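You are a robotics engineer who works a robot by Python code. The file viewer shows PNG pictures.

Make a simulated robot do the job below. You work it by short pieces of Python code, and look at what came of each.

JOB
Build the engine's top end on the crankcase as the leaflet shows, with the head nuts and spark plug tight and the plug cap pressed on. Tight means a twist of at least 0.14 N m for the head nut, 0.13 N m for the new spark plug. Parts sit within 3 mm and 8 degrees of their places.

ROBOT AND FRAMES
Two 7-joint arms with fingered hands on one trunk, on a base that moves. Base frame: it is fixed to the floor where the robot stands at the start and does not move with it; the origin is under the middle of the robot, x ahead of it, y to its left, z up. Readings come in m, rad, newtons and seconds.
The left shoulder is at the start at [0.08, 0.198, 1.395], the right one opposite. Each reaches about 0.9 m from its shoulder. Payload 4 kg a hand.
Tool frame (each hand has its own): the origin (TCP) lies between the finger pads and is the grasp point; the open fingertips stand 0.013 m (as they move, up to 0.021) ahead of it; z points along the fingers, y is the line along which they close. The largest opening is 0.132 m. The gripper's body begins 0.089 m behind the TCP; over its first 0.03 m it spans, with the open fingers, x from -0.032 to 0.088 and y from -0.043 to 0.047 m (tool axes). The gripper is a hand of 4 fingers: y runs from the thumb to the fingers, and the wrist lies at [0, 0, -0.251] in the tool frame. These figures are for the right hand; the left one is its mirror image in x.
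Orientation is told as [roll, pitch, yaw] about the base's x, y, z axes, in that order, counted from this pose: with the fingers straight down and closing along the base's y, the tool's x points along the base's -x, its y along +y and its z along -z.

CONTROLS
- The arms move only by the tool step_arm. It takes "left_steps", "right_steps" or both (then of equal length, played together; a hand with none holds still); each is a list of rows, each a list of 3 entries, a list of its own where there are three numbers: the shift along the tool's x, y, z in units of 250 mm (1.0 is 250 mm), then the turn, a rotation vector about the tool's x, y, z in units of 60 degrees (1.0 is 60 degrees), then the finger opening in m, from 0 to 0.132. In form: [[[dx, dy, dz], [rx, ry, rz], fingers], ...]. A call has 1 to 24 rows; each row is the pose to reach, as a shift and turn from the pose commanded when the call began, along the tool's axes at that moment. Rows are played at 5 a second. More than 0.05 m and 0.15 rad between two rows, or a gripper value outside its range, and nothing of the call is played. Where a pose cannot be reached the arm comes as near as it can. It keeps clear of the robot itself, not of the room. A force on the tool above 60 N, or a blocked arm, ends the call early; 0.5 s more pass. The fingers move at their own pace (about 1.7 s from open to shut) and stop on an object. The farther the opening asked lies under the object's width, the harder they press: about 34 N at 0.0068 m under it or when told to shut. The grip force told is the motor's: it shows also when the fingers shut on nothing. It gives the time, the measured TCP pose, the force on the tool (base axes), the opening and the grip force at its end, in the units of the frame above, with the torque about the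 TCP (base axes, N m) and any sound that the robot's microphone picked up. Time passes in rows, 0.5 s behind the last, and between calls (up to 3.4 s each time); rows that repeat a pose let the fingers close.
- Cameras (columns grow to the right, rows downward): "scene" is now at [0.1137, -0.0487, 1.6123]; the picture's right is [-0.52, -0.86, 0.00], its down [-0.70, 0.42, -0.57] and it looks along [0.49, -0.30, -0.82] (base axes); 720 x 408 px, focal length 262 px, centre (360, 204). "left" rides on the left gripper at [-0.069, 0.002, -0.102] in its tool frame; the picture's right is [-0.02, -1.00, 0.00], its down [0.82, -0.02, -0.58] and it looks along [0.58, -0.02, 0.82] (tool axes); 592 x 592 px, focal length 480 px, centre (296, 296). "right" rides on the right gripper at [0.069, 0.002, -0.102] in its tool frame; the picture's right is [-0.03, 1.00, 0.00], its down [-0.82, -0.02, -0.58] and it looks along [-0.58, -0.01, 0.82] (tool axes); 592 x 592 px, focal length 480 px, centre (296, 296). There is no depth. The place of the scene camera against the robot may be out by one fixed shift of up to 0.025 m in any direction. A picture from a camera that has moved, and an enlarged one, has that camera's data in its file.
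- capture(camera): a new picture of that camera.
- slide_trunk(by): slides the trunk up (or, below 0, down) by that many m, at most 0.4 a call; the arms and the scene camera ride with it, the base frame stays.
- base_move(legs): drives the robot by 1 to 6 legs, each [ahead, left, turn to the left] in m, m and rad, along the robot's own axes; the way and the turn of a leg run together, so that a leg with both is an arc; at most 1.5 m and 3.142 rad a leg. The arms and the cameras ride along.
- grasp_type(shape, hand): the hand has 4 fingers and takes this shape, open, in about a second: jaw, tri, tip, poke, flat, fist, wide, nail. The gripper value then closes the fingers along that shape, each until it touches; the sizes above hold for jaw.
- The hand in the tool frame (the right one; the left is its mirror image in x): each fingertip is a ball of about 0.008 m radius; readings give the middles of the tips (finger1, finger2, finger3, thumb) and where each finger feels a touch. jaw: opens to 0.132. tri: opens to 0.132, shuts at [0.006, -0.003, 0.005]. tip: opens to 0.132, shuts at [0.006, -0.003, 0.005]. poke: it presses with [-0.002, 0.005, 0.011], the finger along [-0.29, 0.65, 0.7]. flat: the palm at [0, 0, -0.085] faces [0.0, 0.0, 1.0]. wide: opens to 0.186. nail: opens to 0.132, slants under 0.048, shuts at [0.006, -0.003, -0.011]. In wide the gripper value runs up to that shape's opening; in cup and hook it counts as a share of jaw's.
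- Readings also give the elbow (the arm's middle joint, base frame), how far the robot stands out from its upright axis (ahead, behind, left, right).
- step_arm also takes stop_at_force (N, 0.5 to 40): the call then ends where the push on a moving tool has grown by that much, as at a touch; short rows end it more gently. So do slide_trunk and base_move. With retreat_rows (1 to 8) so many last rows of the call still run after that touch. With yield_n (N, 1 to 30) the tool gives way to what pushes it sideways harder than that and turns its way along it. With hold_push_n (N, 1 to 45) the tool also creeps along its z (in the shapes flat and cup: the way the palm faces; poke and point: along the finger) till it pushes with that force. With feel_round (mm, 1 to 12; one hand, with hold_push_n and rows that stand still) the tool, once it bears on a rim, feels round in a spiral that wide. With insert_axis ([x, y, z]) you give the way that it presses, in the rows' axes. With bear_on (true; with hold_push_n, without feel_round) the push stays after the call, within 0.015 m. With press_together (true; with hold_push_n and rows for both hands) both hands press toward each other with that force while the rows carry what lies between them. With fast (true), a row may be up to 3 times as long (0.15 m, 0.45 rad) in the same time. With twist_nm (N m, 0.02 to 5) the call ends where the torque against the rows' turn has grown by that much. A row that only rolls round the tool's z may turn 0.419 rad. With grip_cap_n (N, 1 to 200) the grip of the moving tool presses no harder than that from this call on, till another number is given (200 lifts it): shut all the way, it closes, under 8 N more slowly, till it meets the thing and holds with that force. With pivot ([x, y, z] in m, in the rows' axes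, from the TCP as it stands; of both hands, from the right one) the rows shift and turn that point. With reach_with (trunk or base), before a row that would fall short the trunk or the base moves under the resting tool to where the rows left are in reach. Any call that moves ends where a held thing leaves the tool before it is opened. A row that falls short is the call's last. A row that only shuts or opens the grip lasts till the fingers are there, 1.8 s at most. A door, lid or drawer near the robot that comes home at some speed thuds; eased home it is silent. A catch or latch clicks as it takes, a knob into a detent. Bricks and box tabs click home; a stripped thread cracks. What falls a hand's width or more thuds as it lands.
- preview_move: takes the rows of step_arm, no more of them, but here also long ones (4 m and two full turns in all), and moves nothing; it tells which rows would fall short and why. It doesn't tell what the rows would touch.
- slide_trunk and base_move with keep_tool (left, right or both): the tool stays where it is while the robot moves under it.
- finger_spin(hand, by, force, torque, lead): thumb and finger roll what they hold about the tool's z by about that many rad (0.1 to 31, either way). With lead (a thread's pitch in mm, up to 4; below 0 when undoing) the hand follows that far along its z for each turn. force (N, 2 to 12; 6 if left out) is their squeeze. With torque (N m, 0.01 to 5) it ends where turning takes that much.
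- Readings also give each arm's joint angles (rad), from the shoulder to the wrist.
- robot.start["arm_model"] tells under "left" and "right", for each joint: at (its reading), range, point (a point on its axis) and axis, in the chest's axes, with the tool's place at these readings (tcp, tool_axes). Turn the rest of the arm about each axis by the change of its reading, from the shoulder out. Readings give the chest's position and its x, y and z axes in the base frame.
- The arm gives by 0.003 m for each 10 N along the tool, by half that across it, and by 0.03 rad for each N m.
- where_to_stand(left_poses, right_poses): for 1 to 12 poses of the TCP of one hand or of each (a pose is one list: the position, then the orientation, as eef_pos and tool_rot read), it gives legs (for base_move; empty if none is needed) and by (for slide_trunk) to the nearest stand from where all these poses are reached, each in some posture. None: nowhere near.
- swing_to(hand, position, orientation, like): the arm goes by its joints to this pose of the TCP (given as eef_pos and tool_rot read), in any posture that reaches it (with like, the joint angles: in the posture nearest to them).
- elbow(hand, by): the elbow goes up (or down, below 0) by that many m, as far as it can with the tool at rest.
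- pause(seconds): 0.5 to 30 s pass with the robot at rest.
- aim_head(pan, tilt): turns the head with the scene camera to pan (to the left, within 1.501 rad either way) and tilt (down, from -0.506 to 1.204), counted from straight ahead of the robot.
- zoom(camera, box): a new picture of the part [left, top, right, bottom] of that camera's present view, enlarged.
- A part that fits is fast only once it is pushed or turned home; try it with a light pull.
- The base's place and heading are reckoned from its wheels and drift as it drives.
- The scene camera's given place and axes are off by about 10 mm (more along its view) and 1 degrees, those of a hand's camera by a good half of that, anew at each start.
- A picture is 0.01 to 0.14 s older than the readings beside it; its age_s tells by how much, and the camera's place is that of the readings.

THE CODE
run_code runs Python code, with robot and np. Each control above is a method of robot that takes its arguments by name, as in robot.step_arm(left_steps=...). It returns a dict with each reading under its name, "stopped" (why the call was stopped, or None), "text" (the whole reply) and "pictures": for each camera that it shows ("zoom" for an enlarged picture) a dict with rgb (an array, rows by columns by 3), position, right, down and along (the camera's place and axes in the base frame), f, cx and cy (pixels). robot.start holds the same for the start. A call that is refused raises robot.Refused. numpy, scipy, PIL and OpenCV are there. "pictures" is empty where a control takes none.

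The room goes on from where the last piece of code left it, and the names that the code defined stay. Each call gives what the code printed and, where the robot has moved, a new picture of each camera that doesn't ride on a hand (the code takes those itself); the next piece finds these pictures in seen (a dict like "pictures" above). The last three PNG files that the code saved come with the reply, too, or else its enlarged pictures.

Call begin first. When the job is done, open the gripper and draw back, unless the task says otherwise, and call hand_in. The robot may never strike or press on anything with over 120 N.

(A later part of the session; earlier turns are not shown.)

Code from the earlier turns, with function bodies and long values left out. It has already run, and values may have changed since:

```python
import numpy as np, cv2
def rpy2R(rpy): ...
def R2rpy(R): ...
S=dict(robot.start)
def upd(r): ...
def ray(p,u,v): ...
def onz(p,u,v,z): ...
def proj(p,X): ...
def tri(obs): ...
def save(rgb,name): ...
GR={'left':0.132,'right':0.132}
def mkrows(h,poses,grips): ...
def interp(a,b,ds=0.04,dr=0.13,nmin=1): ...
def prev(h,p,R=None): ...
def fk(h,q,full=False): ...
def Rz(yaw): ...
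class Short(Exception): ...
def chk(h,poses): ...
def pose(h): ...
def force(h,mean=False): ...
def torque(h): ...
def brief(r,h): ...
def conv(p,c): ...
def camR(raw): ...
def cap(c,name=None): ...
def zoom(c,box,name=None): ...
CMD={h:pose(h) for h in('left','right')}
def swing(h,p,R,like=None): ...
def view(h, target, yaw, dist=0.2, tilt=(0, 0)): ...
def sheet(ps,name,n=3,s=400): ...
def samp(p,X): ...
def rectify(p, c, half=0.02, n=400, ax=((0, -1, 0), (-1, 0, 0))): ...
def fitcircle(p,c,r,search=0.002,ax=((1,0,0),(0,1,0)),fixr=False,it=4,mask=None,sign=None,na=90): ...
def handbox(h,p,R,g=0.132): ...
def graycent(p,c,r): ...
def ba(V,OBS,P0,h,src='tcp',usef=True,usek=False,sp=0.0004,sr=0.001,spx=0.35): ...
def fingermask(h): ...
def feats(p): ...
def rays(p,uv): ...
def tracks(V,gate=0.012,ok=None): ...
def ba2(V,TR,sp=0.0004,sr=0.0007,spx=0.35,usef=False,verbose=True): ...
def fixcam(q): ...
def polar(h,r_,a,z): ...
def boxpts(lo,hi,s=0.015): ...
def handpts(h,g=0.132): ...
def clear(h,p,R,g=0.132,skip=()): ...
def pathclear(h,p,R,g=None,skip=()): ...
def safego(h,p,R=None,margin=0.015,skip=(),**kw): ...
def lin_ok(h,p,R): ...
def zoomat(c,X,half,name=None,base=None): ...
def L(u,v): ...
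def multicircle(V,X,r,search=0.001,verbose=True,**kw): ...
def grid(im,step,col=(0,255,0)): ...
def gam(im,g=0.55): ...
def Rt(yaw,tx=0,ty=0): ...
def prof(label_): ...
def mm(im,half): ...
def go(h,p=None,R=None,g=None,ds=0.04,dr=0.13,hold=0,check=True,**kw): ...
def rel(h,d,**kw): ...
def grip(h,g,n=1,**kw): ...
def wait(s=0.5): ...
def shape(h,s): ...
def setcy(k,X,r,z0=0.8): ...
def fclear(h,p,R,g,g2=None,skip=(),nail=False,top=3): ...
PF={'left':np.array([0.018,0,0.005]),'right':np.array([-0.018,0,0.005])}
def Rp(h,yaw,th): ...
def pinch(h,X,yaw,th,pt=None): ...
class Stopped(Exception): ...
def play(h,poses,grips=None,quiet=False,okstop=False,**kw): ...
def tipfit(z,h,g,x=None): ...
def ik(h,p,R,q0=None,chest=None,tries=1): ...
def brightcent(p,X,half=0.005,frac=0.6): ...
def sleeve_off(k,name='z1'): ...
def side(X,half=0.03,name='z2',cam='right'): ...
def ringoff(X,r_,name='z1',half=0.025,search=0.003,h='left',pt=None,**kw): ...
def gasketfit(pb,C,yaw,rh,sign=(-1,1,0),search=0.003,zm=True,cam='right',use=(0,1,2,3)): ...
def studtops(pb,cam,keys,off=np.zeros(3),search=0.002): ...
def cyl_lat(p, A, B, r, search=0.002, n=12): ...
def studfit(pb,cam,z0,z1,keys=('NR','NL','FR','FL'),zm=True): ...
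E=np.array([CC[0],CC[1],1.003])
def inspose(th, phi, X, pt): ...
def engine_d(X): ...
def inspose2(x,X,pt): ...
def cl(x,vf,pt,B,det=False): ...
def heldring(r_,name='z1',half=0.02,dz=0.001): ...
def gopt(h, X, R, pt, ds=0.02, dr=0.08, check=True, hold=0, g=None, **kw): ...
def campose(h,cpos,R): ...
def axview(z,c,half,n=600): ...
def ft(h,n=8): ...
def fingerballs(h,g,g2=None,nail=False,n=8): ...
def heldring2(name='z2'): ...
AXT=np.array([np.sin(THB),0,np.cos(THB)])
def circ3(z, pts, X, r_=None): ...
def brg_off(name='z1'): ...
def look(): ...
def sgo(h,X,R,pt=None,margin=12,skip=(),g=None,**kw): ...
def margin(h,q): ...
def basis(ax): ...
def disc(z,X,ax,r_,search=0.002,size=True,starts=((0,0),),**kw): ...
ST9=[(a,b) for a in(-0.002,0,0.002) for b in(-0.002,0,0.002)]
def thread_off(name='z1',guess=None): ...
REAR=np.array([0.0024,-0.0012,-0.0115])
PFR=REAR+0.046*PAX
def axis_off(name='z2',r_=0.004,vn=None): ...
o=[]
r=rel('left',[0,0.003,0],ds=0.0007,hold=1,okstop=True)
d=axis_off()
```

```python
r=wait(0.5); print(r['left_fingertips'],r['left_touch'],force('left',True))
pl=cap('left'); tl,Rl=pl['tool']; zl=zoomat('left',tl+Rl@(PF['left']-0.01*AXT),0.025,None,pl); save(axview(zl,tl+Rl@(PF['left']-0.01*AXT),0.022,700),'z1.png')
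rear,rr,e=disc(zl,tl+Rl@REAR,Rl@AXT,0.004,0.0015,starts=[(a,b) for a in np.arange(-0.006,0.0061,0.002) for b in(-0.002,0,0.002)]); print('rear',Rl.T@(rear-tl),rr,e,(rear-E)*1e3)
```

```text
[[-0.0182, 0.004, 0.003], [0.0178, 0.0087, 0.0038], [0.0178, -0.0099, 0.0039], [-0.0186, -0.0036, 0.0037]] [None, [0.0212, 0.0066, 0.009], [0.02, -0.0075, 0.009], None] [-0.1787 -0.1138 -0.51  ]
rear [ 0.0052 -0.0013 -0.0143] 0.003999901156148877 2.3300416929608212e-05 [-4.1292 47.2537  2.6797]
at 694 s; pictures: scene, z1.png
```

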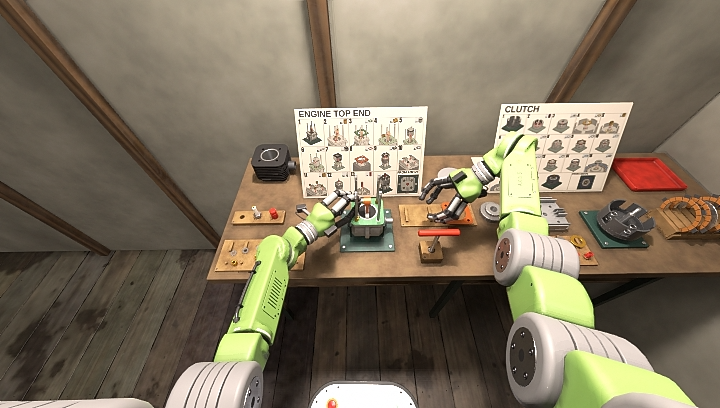

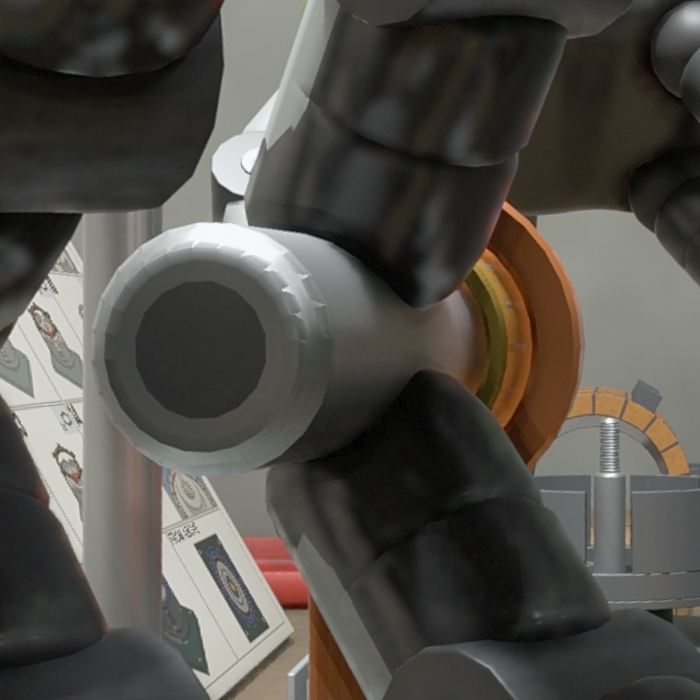

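```python
o=[]
r=rel('left',[-0.0005,-0.003,0],ds=0.0007,hold=1,stop_at_force=3); wait(0.5); o.append(zoom('scene',[345,195,380,215])['rgb'])
r=grip('left',0.016,n=4); r=wait(0.7); o.append(zoom('scene',[345,195,380,215])['rgb'])
save(np.vstack(o),'sh.png')
zl=zoomat('left',E+[0,0.03,0],0.025); save(axview(zl,E+[0,0.03,0],0.022,700),'z1.png'); d=axis_off()
```

```text
L t=695.1 pos [ 0.6757 -0.0748  1.0019] rpy [-1.51   0.056  0.788] F [-0.1  0.2  0.2]  T [ 0.02  0.   -0.01] w 0.0015 gf 10.2
   | left_touch: [-, [0.0208, 0.0074, 0.0087], [0.0202, -0.0066, 0.0085], -]
L t=697.4 pos [ 0.6783 -0.0765  1.0027] rpy [-1.506  0.057  0.788] F [0.  0.7 1.9] mF [-0.26  0.47  1.12] T [ 0.03  0.09 -0.04] w 0.016 gf 0.1
   | left_touch: [-, [0.0209, 0.0482, -0.0329], -, -]
eye [ 0.2965 -8.5     1.0693] 13.46 pin [-0.4838 -2.6655  1.8585] 3.94 off [ 0.7803 -0.     -0.7892]
at 698 s; pictures: scene, sh.png, z1.png, z2.png
```

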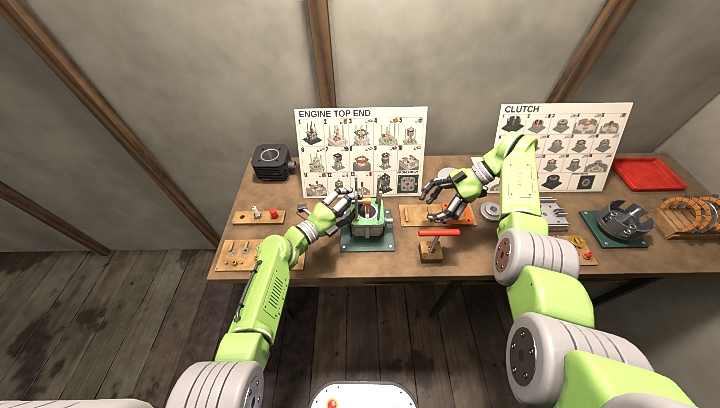

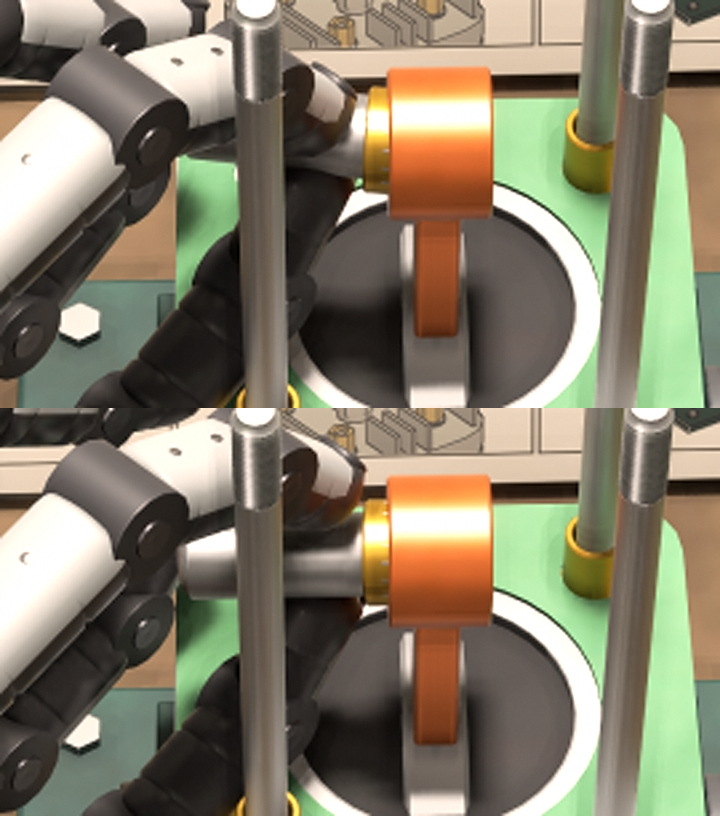

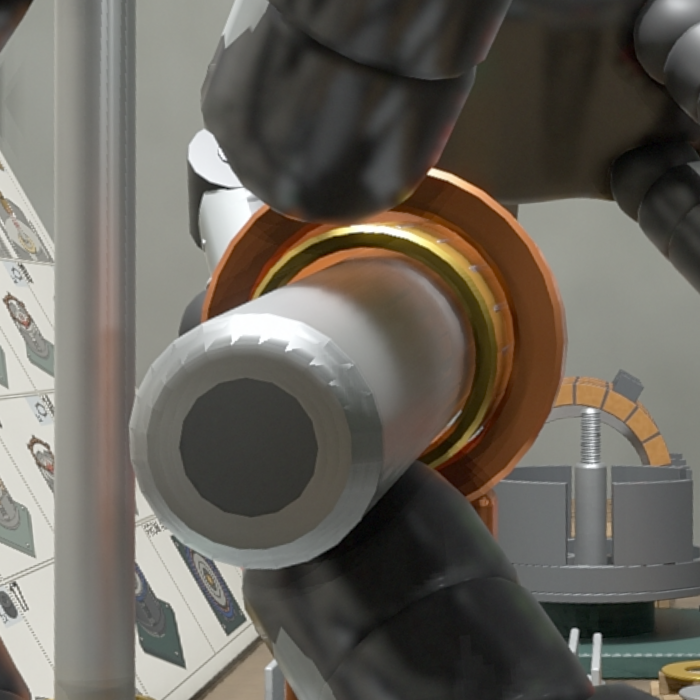

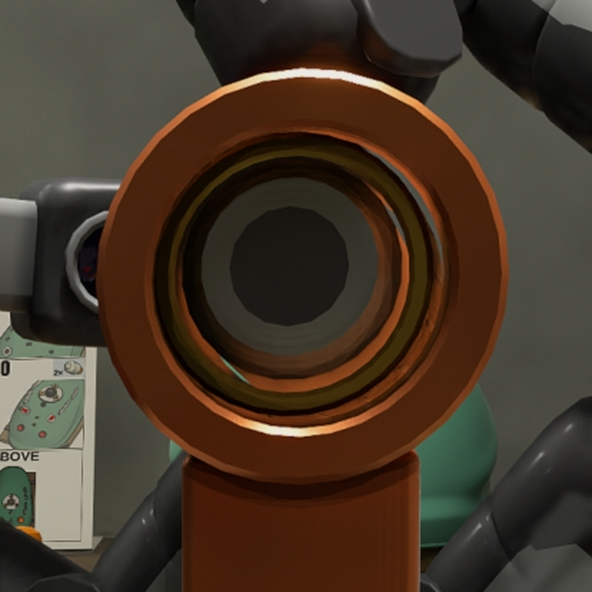

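```python
o=[]
r=rel('left',[0.001,0.005,-0.0008],ds=0.001,hold=1,okstop=True,g=0.022); r=wait(0.7); brief(r,'left'); o.append(zoom('scene',[340,195,375,215])['rgb'])
zl=zoomat('left',E+[0,0.03,0],0.03); save(axview(zl,E+[0,0.03,0],0.025,700),'z1.png')
save(np.vstack(o),'sh.png')
```

```text
L t=700.1 pos [ 0.6781 -0.0707  1.0028] rpy [-1.506  0.059  0.788] F [-0.8  0.1  5.1]  T [-0.    0.18  0.01] w 0.0221 gf 0.0
   | left_touch: [-, [0.0199, 0.0505, -0.0262], -, -]
L t=700.8 pos [ 0.678  -0.0708  1.0025] rpy [-1.506  0.059  0.788] F [-1.5  1.1  3.6] mF [-0.08  0.33  4.07] T [0.02 0.11 0.  ] w 0.0219 gf 0.0
   | left_touch: [-, [0.0194, 0.0488, -0.0245], -, -]
at 701 s; pictures: scene, z1.png, sh.png
```

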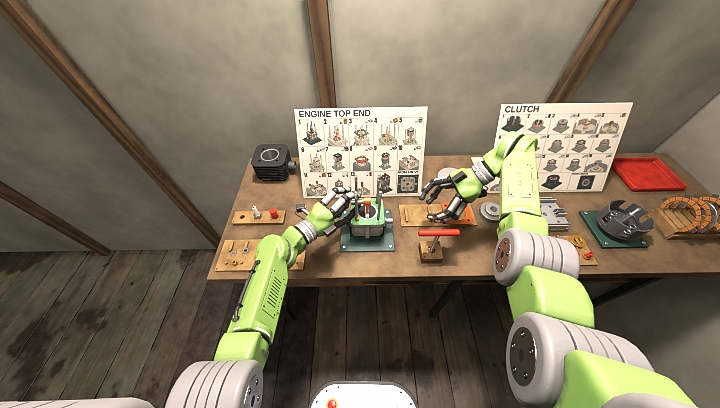

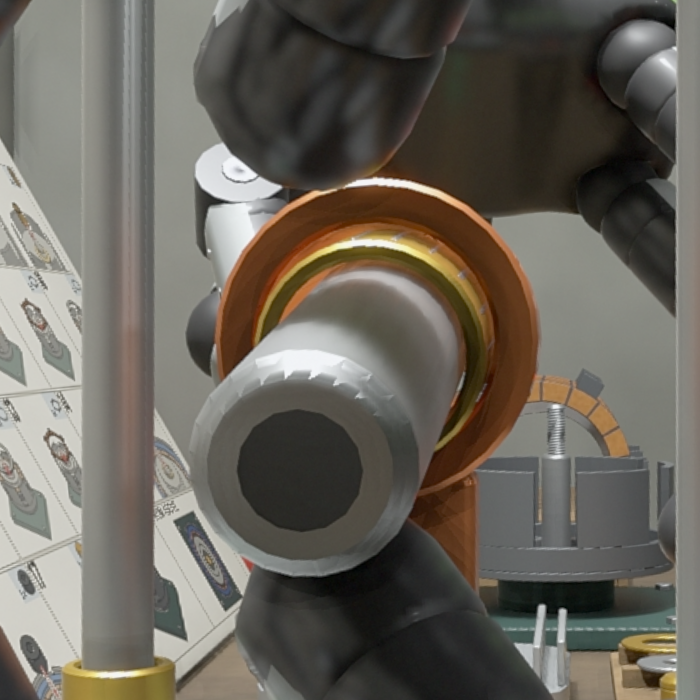

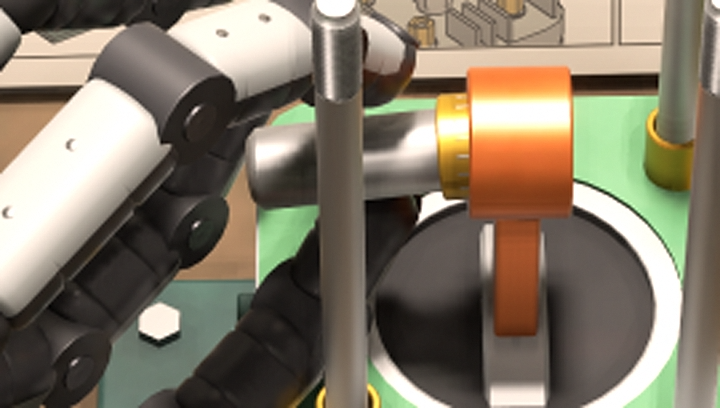

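```python
import inspect
a=zoom('scene',[335,185,395,221])
pl=cap('left'); pr=cap('right')
b=zoomat('left',E+[0,0.02,0],0.045,None,pl)
c=zoomat('right',E+[0,0.0,0],0.04,None,pr)
from PIL import Image
def sh(ims,name,h=600):
    L=[Image.fromarray(np.asarray(i).astype(np.uint8)) for i in ims]
    L=[i.resize((int(i.width*h/i.height),h),Image.LANCZOS) for i in L]
    o=Image.new('RGB',(sum(i.width for i in L),h)); x=0
    for i in L: o.paste(i,(x,0)); x+=i.width
    o.save(name+'.png')
sh([a['rgb']],'a'); sh([gam(b['rgb']),gam(c['rgb'])],'b'); sh([pl['rgb'],pr['rgb']],'c')
```

```text
at 701 s; pictures: a.png, b.png, c.png
```

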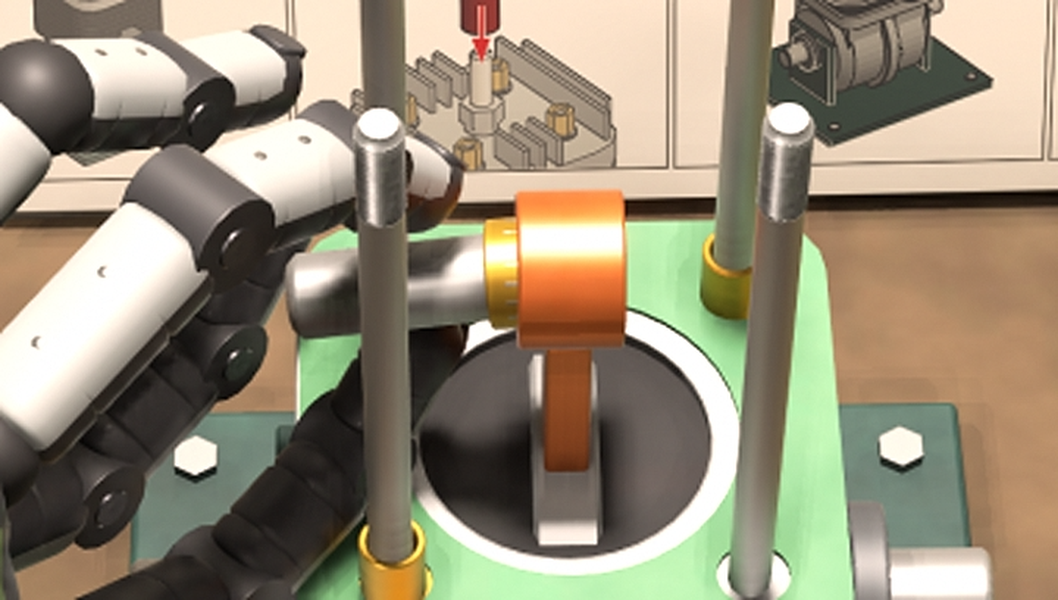

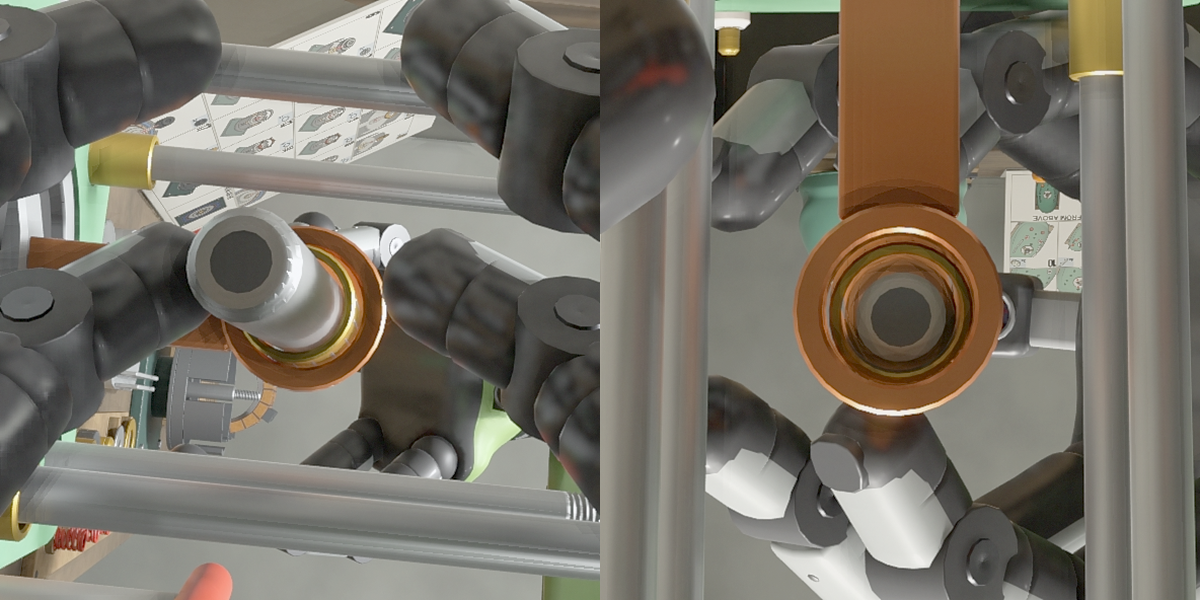

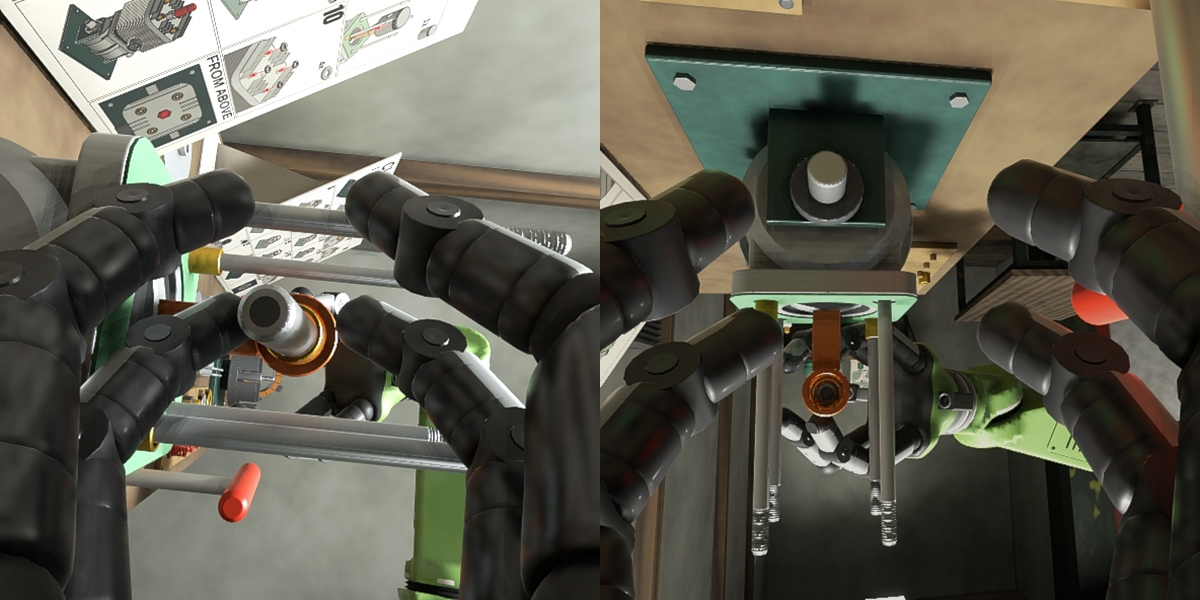

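```python
tl,Rl=pose('left'); print('PF rel E',(tl+Rl@PF['left']-E)*1e3, 'cmd',(CMD['left'][0]+CMD['left'][1]@PF['left']-E)*1e3, GR)
print(S['left_fingertips'])
im0=look()
rel('left',[0.0012,0,0.0025],ds=0.0008,hold=2)
tl,Rl=pose('left'); print('PF rel E',(tl+Rl@PF['left']-E)*1e3)
im1=look()
save(np.vstack([im0,im1]),'a.png')
```

```text
PF rel E [ 0.9606 26.2945  0.2382] cmd [ 2.2654 25.6131 -0.3978] {'left': 0.022, 'right': 0.05}
[[-0.0179, 0.019, 0.0053], [0.0186, 0.0198, 0.006], [0.0184, -0.0185, 0.0058], [-0.0197, -0.0196, 0.006]]
L t=702.7 pos [ 0.6796 -0.0708  1.0039] rpy [-1.507  0.056  0.788] F [ 0.1 -0.1  0.2] mF [-0.21 -0.16  0.24] T [ 0.02  0.01 -0.02] w 0.0227 gf 0.1
PF rel E [ 2.5112 26.2462  1.5892]
at 703 s; pictures: scene, a.png
```

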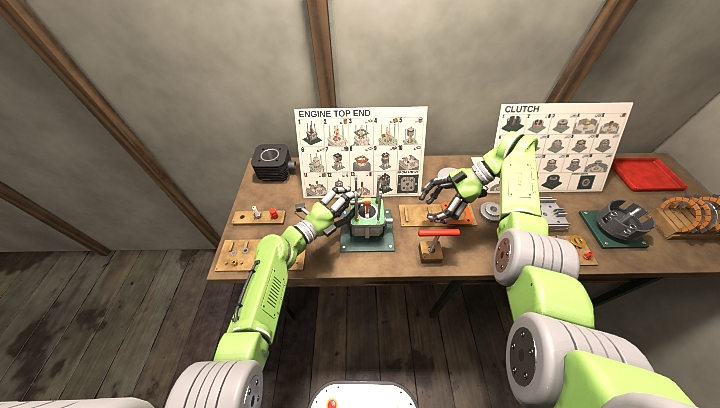

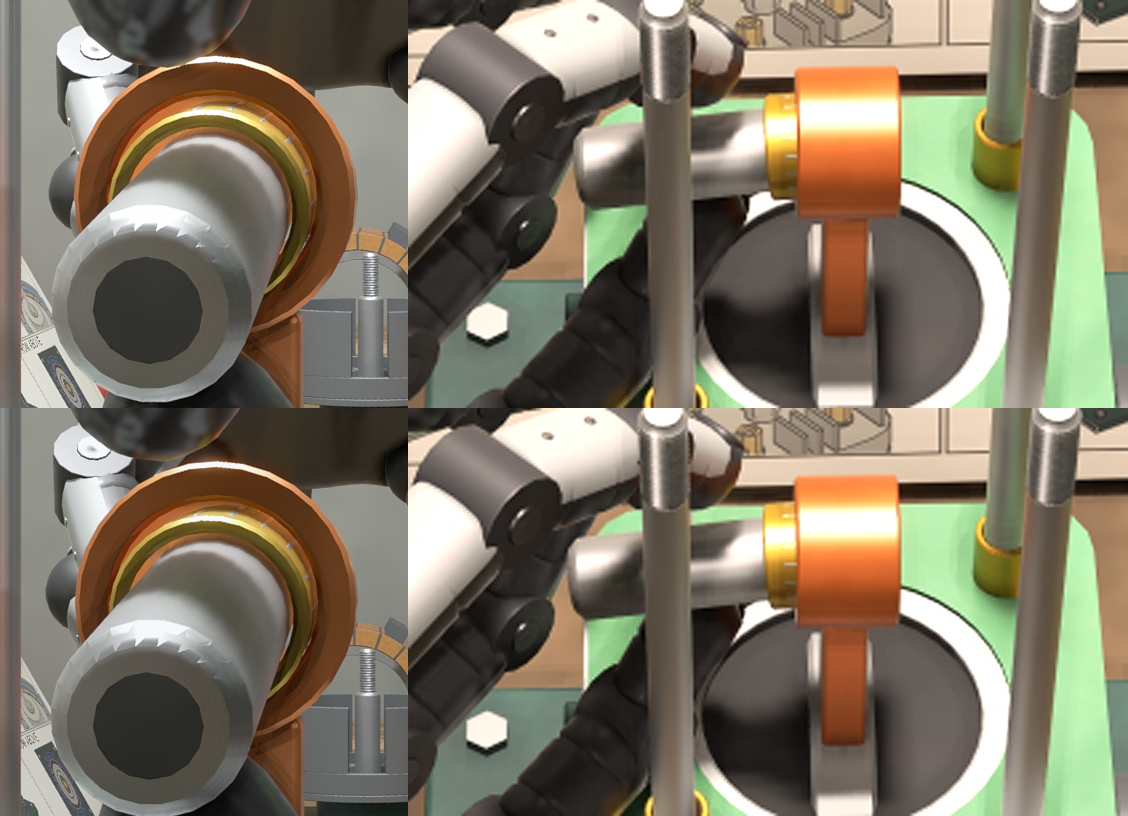

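```python
tl,Rl=pose('left')
CMD['left']=(tl,Rl)
r=play('left',[(tl+[0,0,-0.0005],Rl)]*3,0.0,grip_cap_n=4.5)
print(r['left_fingertips'], r.get('left_touch'))
tl,Rl=pose('left'); print('PF rel E',(tl+Rl@PF['left']-E)*1e3)
im2=look()
save(np.vstack([im1,im2]),'a.png')
```

```text
L t=704.4 pos [ 0.6796 -0.0708  1.0041] rpy [-1.509  0.056  0.788] F [-0.1 -0.1  0.2] mF [ 0.37  0.2  -0.29] T [-0.03  0.02 -0.01] w 0.0035 gf 5.1
   | left_touch: [-, [0.0185, 0.0107, 0.004], [0.0194, -0.0043, 0.0037], -]
[[-0.0178, 0.006, 0.0035], [0.0167, 0.0159, 0.0048], [0.0178, -0.0099, 0.0052], [-0.0188, -0.0062, 0.0047]] [None, [0.0185, 0.0107, 0.004], [0.0194, -0.0043, 0.0037], None]
PF rel E [ 2.5121 26.2462  1.7992]
at 704 s; pictures: scene, a.png
```

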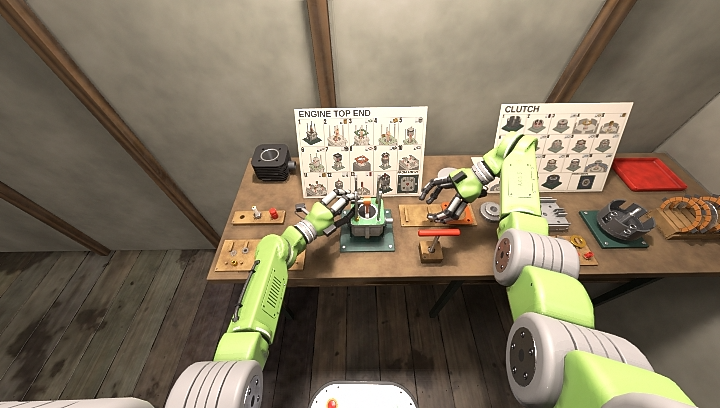

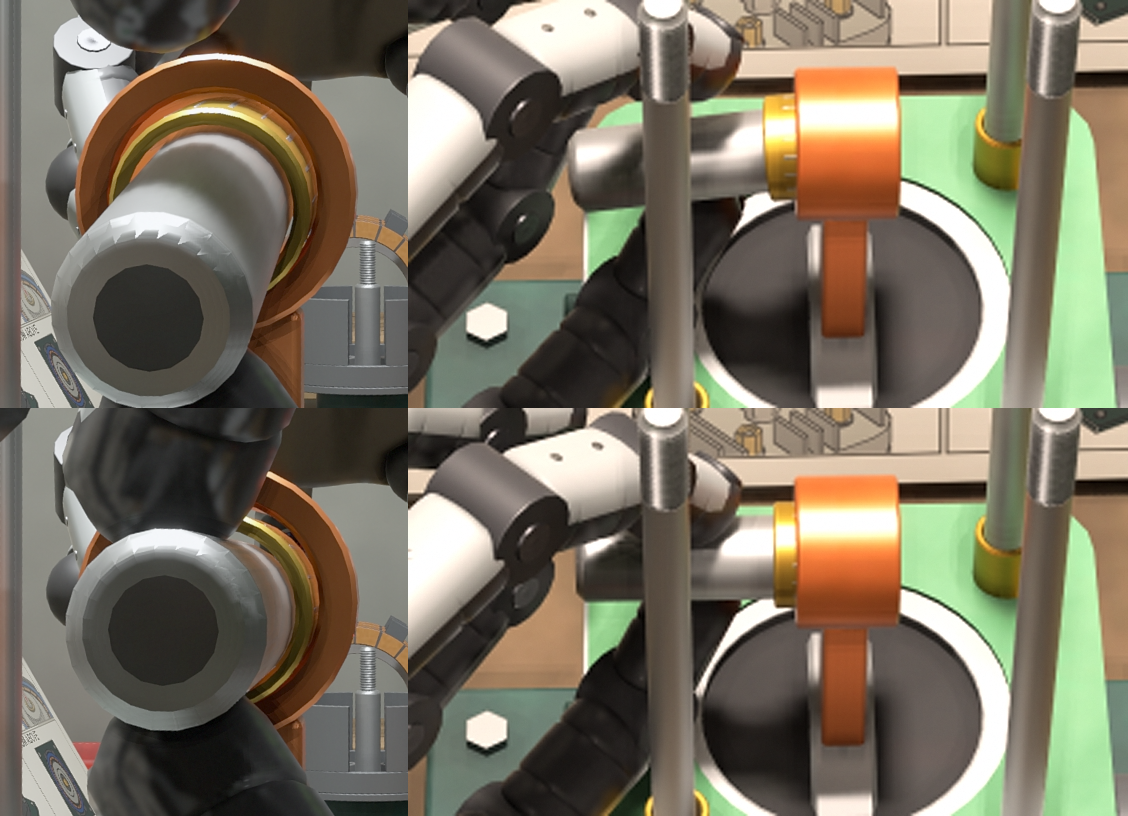

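```python
Y=np.array([0,1.,0])
def rear(vr=0.045):
    pb=cap('left'); z=zoomat('left',E+[0,vr,0],0.016,None,pb)
    c,r_,e=disc(z,E+[0.002,vr,-0.001],Y,0.004,0.002,size=True,starts=ST9)
    print('rear',((c-E)*1e3).round(2),'r %.2f e %.3f'%(r_*1e3,e*1e3)); return c
def nose(vn=0.0):
    z=side(E,0.02,None)
    ce,re,ee=disc(z,E+[0,-0.0085,0],Y,0.0135,0.0012,size=False,starts=ST9,mask=lambda t:np.abs(np.cos(t))>0.5)
    cp,rp,ep=disc(z,np.array([ce[0],E[1]+vn,ce[2]]),Y,0.004,0.0012,size=False,starts=ST9)
    print('eye',((ce-E)*1e3).round(2),'%.2f'%(re*1e3),'nose',((cp-E)*1e3).round(2),'%.2f'%(rp*1e3)); return z
def look3():
    l=look(); z=side(E,0.02,None); a=gam(rectify(z,E+[0,-0.009,0],0.018,408,((1,0,0),(0,0,-1))),0.7)
    return np.hstack([l,a])
c=rear(); nose()
rel('left',[-0.0015,0,0.001],ds=0.001,hold=2)
c=rear(); nose(); i0=look3()
rel('left',[0,-0.003,0.0],ds=0.001,hold=2)
c=rear(0.042); nose(-0.003); i1=look3()
save(np.vstack([i0,i1]),'a.png')
```

```text
rear [ 0.46 44.75 -0.82] r 3.99 e 0.018
eye [ 0.36 -8.5   1.05] 13.46 nose [ 0.31  0.   -0.13] 3.98
L t=705.2 pos [ 0.6779 -0.0704  1.0041] rpy [-1.509  0.056  0.788] F [ 0.6 -0.8  0.4] mF [ 0.11  0.14 -0.26] T [ 0.04 -0.    0.  ] w 0.0035 gf 4.0
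   | left_touch: [-, [0.0187, 0.0096, 0.0038], [0.0191, -0.0041, 0.0041], -]
rear [-0.71 44.88 -0.79] r 4.00 e 0.015
eye [ 0.33 -8.5   1.06] 13.46 nose [-0.04  0.    0.  ] 3.98
L t=706.3 pos [ 0.6785 -0.0734  1.0048] rpy [-1.509  0.056  0.788] F [-0.1  0.1  0.4] mF [ 0.05  0.19 -0.54] T [ 0.   -0.01  0.01] w 0.0035 gf 4.4
   | left_touch: [-, [0.0186, 0.0098, 0.0036], [0.019, -0.004, 0.0037], -]
rear [-0.91 41.96 -0.35] r 4.00 e 0.016
eye [ 0.28 -8.5   1.09] 13.46 nose [-0.29 -3.    0.26] 3.98
at 706 s; pictures: scene, a.png
```

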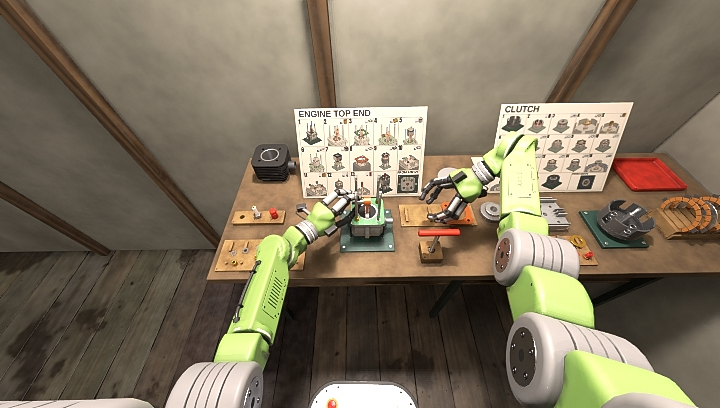

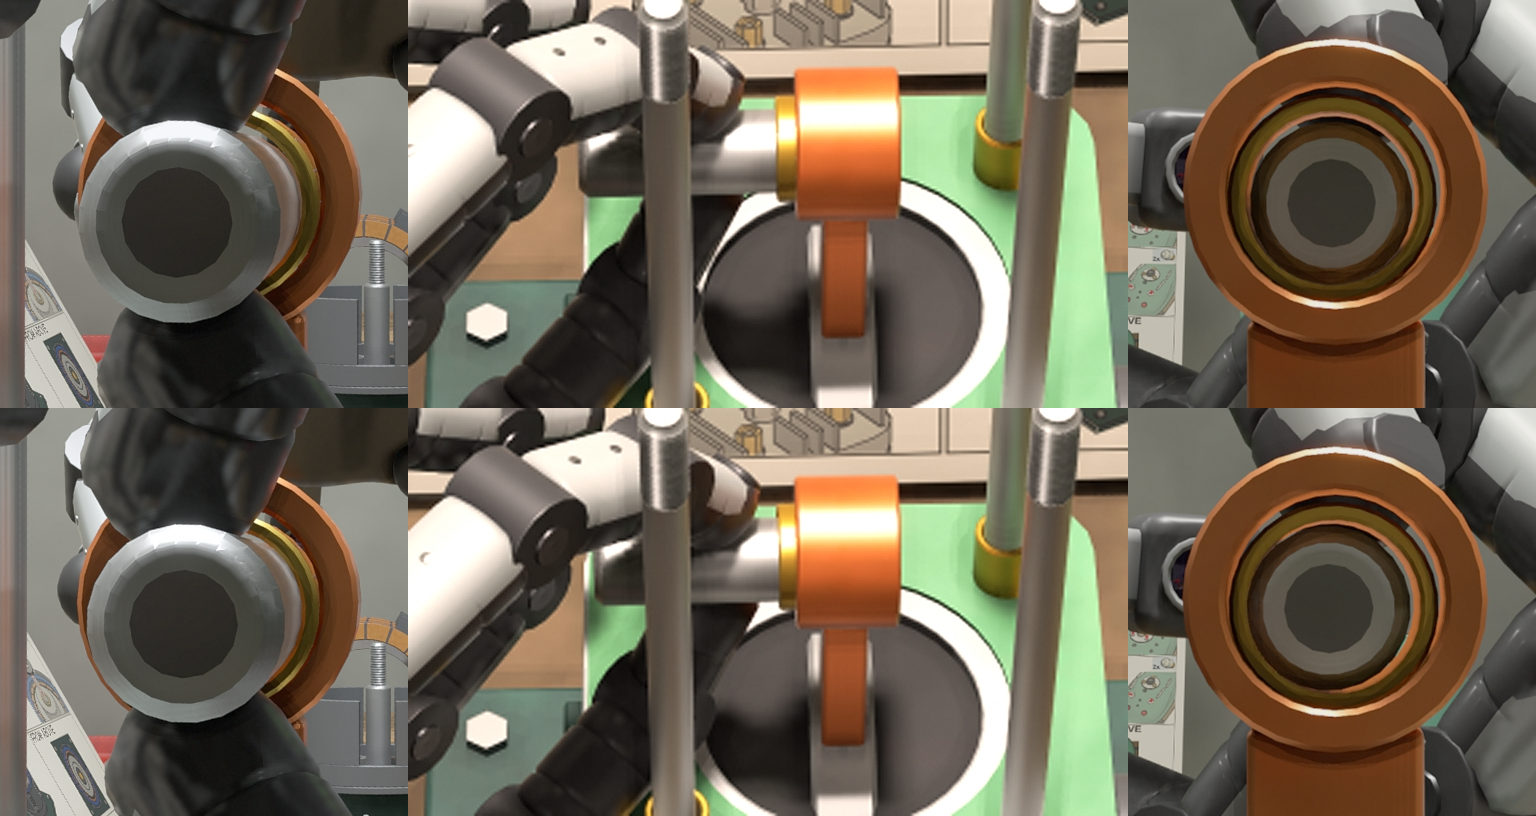

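```python
def nudge(h,d,hold=2,ds=0.001,**kw):
    # move relative to the commanded pose (no reading noise)
    p,R=CMD[h]; ps_=interp((p,R),(p+np.array(d,float),R),ds,0.1)
    return play(h,ps_+[ps_[-1]]*hold,None,**kw)
nudge('left',[0.0008,0,0.0011])
c=rear(0.042); nose(-0.003); i0=look3()
nudge('left',[0,-0.003,0])
c=rear(0.039); nose(-0.006); i1=look3()
save(np.vstack([i0,i1]),'a.png')
```

```text
L t=707.2 pos [ 0.6786 -0.0731  1.0063] rpy [-1.509  0.056  0.788] F [-0.3 -0.9 -0.7] mF [-0.28 -0.04 -0.43] T [0.03 0.01 0.02] w 0.0035 gf 4.2
   | left_touch: [-, [0.0187, 0.0095, 0.0034], [0.019, -0.0037, 0.0043], -]
rear [ 0.2  42.07  1.04] r 4.00 e 0.015
eye [ 0.32 -8.5   1.06] 13.46 nose [ 0.04 -3.    1.05] 3.99
L t=708.3 pos [ 0.6777 -0.0755  1.0055] rpy [-1.509  0.056  0.788] F [-1.3  0.5 -0.4] mF [-0.23  0.27 -1.1 ] T [ 0.02  0.01 -0.06] w 0.0022 gf 4.8
   | left_touch: [-, [0.0188, 0.011, 0.0044], [0.019, -0.0041, 0.0038], -]
rear [-1.08 39.01  0.94] r 4.00 e 0.017
eye [ 0.28 -8.5   1.05] 13.46 nose [-0.02 -6.    0.46] 3.99
at 708 s; pictures: scene, a.png
```

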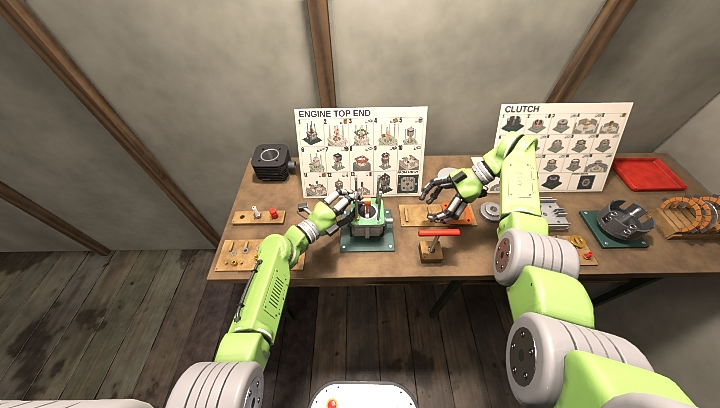

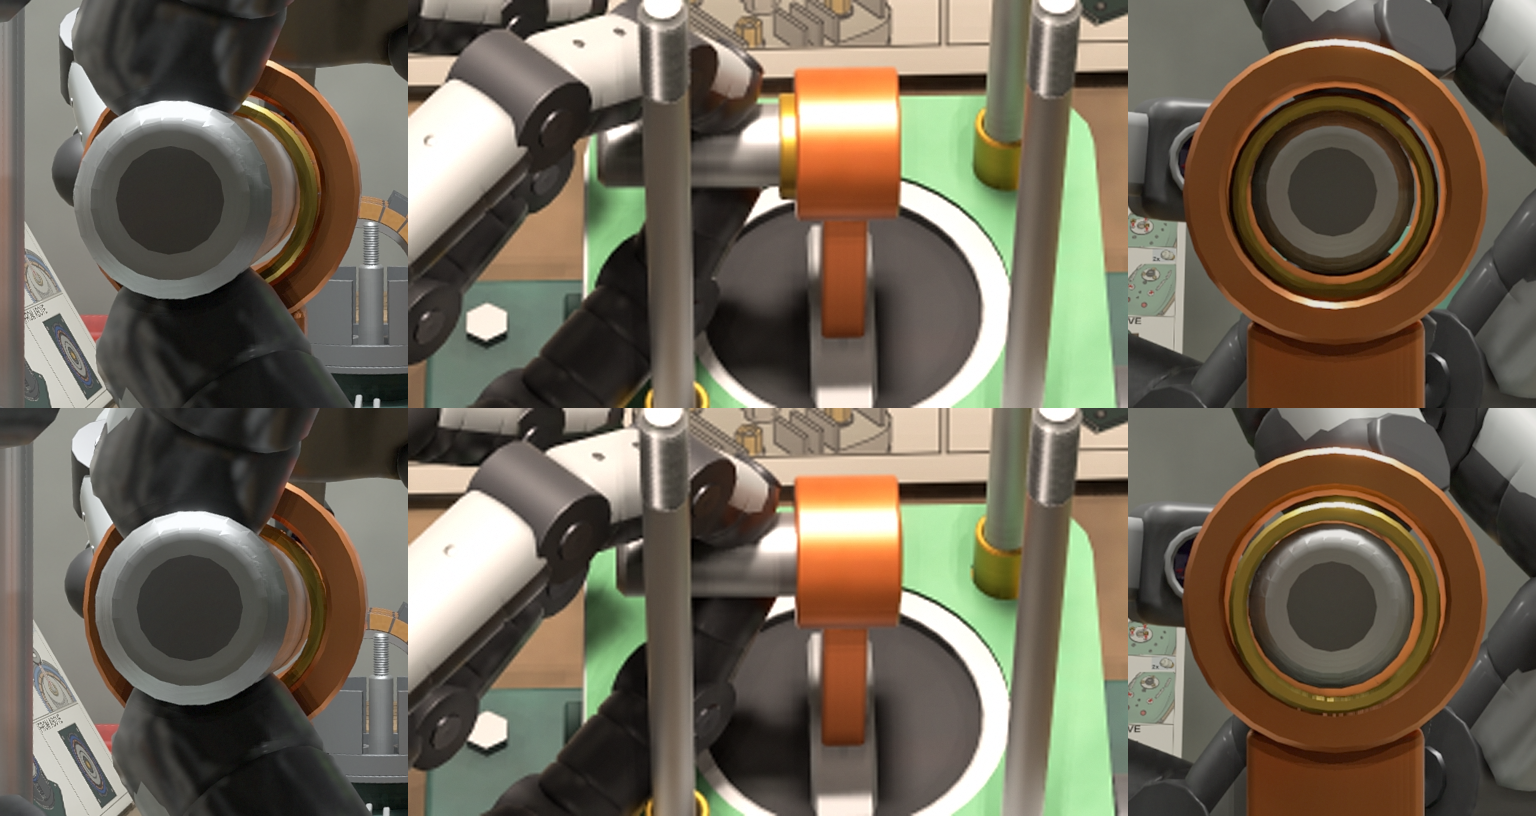

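```python
nudge('left',[0.0003,0,-0.0007],hold=1)
c=rear(0.039); nose(-0.006); i0=look3()
nudge('left',[0,0.003,0])
c=rear(0.042); nose(-0.003); i1=look3()
save(np.vstack([i0,i1]),'a.png')
```

```text
L t=708.9 pos [ 0.6777 -0.0774  1.0044] rpy [-1.509  0.056  0.788] F [-0.3 -0.1 -0.1]  T [-0.03 -0.02  0.  ] w 0.002 gf 4.4
   | left_touch: [-, [0.0186, 0.011, 0.0039], [0.019, -0.0037, 0.0036], -]
rear [-0.61 38.05 -0.22] r 3.97 e 0.017
eye [ 0.31 -8.5   1.05] 13.47 nose [ 0.26 -6.   -0.25] 3.98
L t=710.2 pos [ 0.6789 -0.0736  1.0053] rpy [-1.509  0.056  0.788] F [-0.1 -0.  -0.7] mF [-0.14  0.39 -0.36] T [ 0.   -0.02 -0.01] w 0.002 gf 5.0
   | left_touch: [-, [0.0188, 0.0103, 0.0039], [0.0187, -0.0039, 0.0046], -]
rear [ 0.5  40.96  0.59] r 3.97 e 0.015
eye [ 0.34 -8.5   1.06] 13.47 nose [ 0.66 -3.   -0.27] 3.99
at 712 s; pictures: scene, a.png
```

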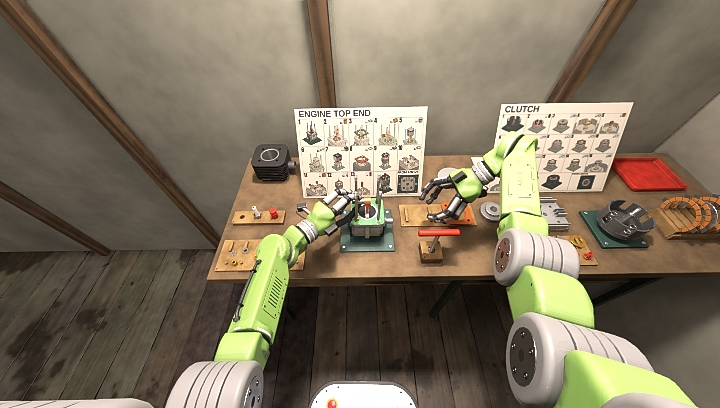

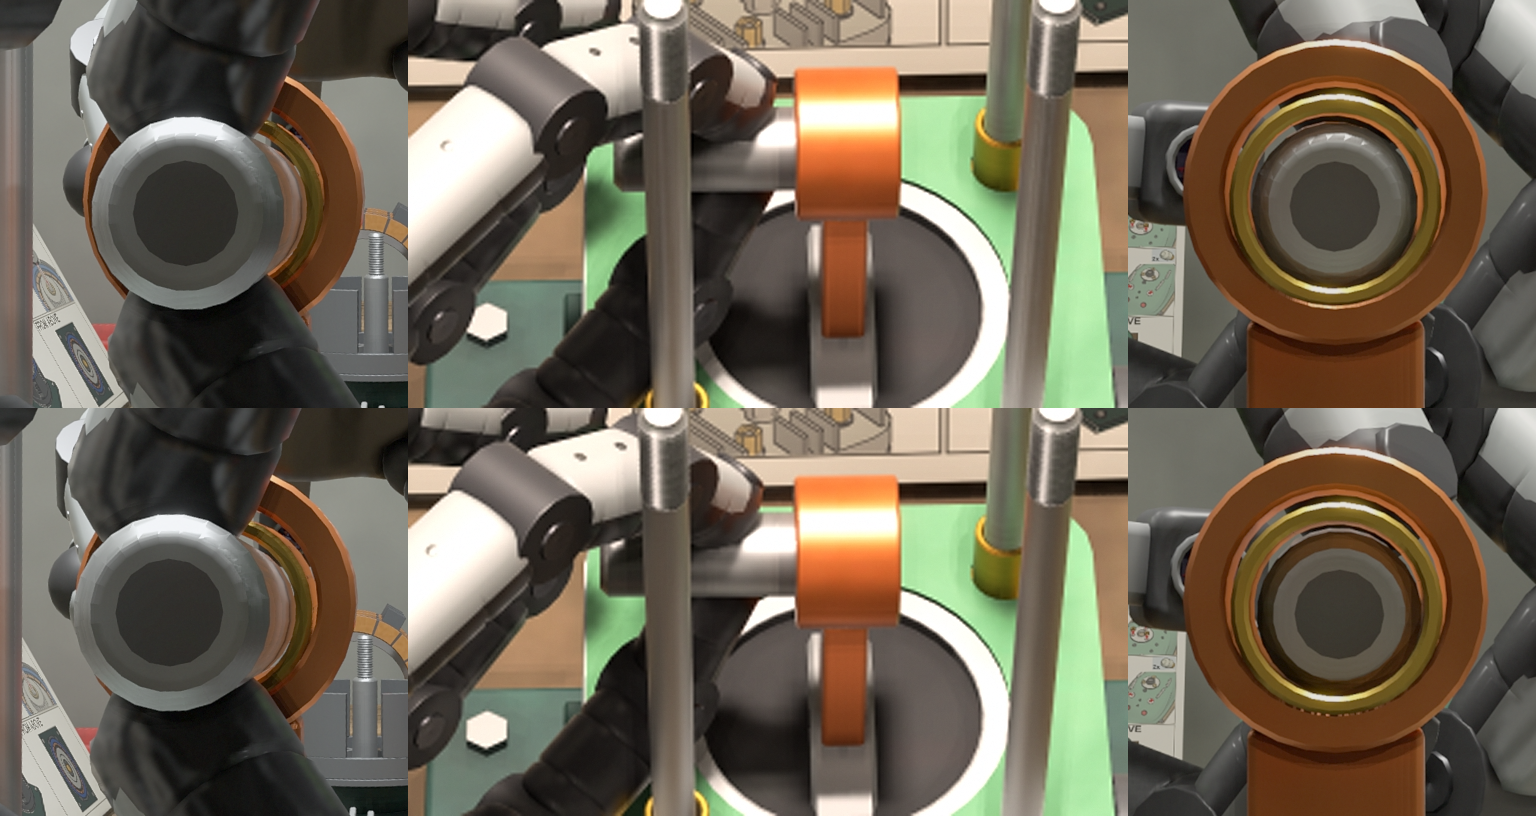

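```python
nudge('left',[-0.0003,0.004,-0.0002])
c=rear(0.045); nose(-0.001); i0=look3()
nudge('left',[0,0.004,0])
c=rear(0.049); nose(0.003); i1=look3()
save(np.vstack([i0,i1]),'a.png')
```

```text
L t=713.4 pos [ 0.6778 -0.0701  1.0057] rpy [-1.509  0.056  0.788] F [-0.6  0.3 -0.9] mF [-0.42  0.07 -0.42] T [ 0.03 -0.02  0.03] w 0.002 gf 4.5
   | left_touch: [-, [0.0188, 0.0109, 0.004], [0.0191, -0.0044, 0.0043], -]
rear [-0.73 44.82  0.68] r 3.99 e 0.016
eye [ 0.34 -8.5   1.06] 13.47 nose [ 0.4  -1.   -0.27] 3.97
L t=715.1 pos [ 0.6793 -0.0656  1.0043] rpy [-1.509  0.056  0.788] F [ 0.2 -0.3 -0.5] mF [ 0.05 -0.18 -0.04] T [0. 0. 0.] w 0.002 gf 4.2
   | left_touch: [-, [0.0193, 0.0101, 0.0042], [0.0186, -0.0045, 0.0037], -]
rear [-0.08 49.49 -0.79] r 4.02 e 0.017
eye [ 0.32 -8.5   1.06] 13.46 nose [ 0.34  3.   -0.21] 3.96
at 715 s; pictures: scene, a.png
```

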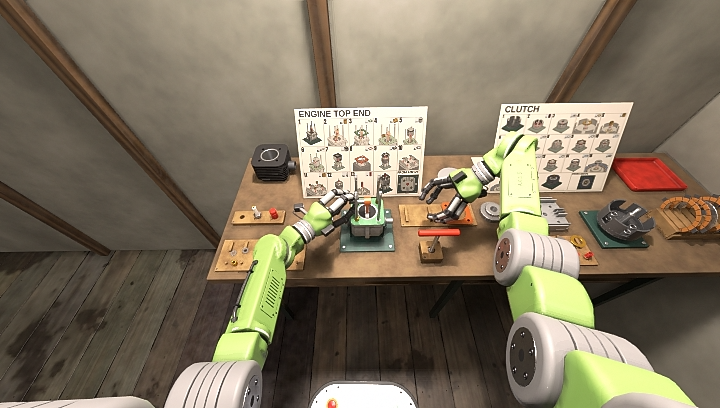

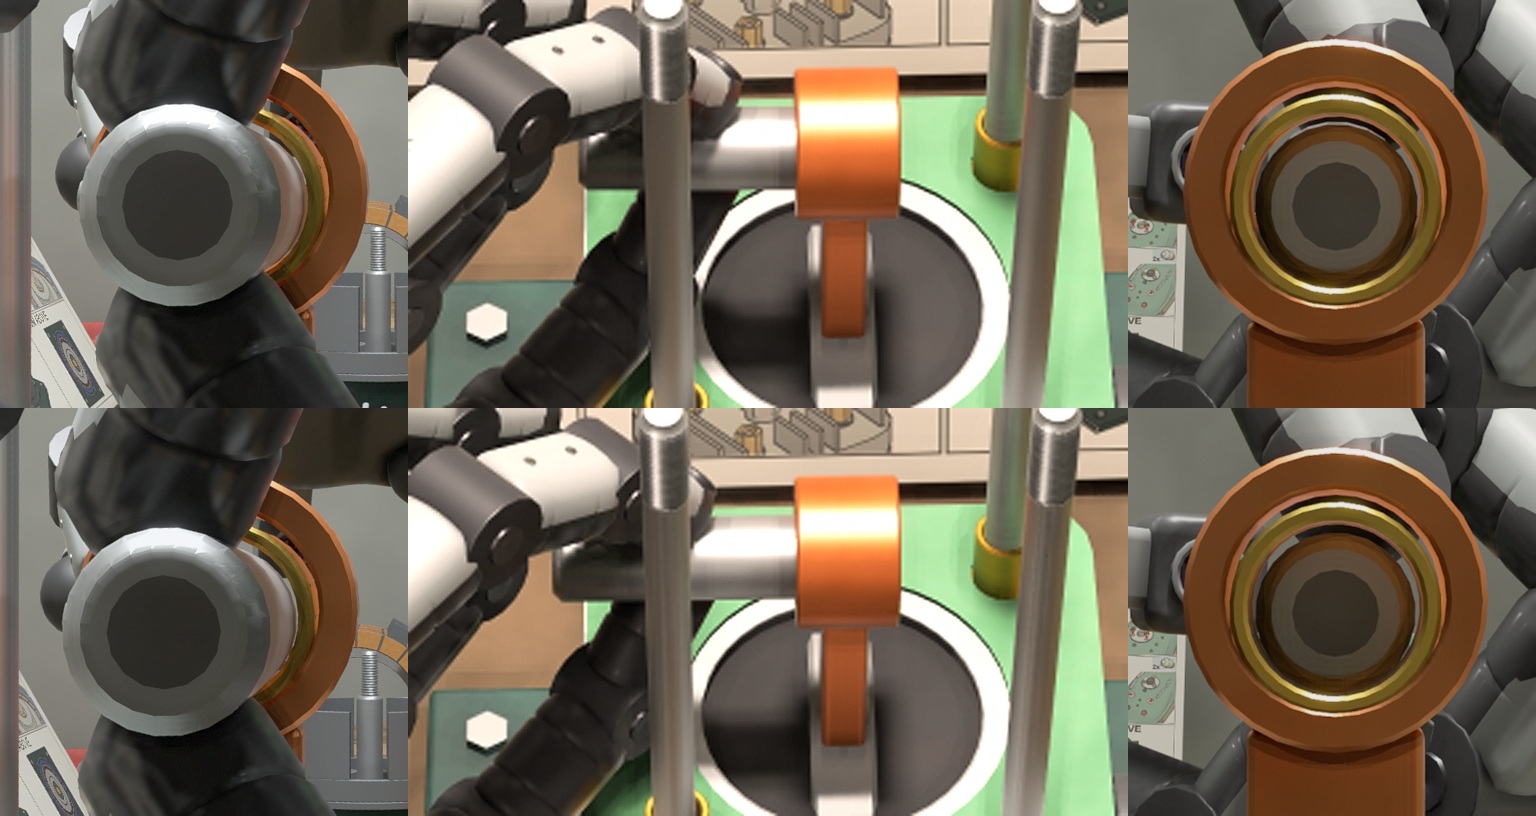

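```python
nudge('left',[0,0.004,0.0003])
c=rear(0.053); nose(0.007); i0=look3()
nudge('left',[0,0.007,0])
c=rear(0.060); nose(0.014); i1=look3()
save(np.vstack([i0,i1]),'a.png')
```

```text
L t=716.7 pos [ 0.6787 -0.0625  1.0056] rpy [-1.509  0.056  0.788] F [ 0.7  0.5 -0.7] mF [-0.19 -0.02  0.  ] T [ 0.02 -0.01  0.01] w 0.002 gf 3.8
   | left_touch: [-, [0.0182, 0.0116, 0.0038], [0.0195, -0.0039, 0.0042], -]
rear [-0.72 52.6   0.83] r 3.99 e 0.015
eye [ 0.26 -8.5   1.06] 13.47 nose [ 0.2   7.   -0.21] 3.97
L t=720.1 pos [ 0.6781 -0.0558  1.0051] rpy [-1.509  0.056  0.788] F [ 0.5 -0.1 -0.7] mF [-0.15  0.22 -0.44] T [-0.    0.01 -0.01] w 0.002 gf 4.2
   | left_touch: [-, [0.0193, 0.0118, 0.0041], [0.0196, -0.0043, 0.0037], -]
rear [ 3.87 60.69 -2.79] r 4.02 e 0.035
eye [ 0.31 -8.5   1.02] 13.47 nose [-0.06 14.    0.35] 3.96
at 720 s; pictures: scene, a.png
```

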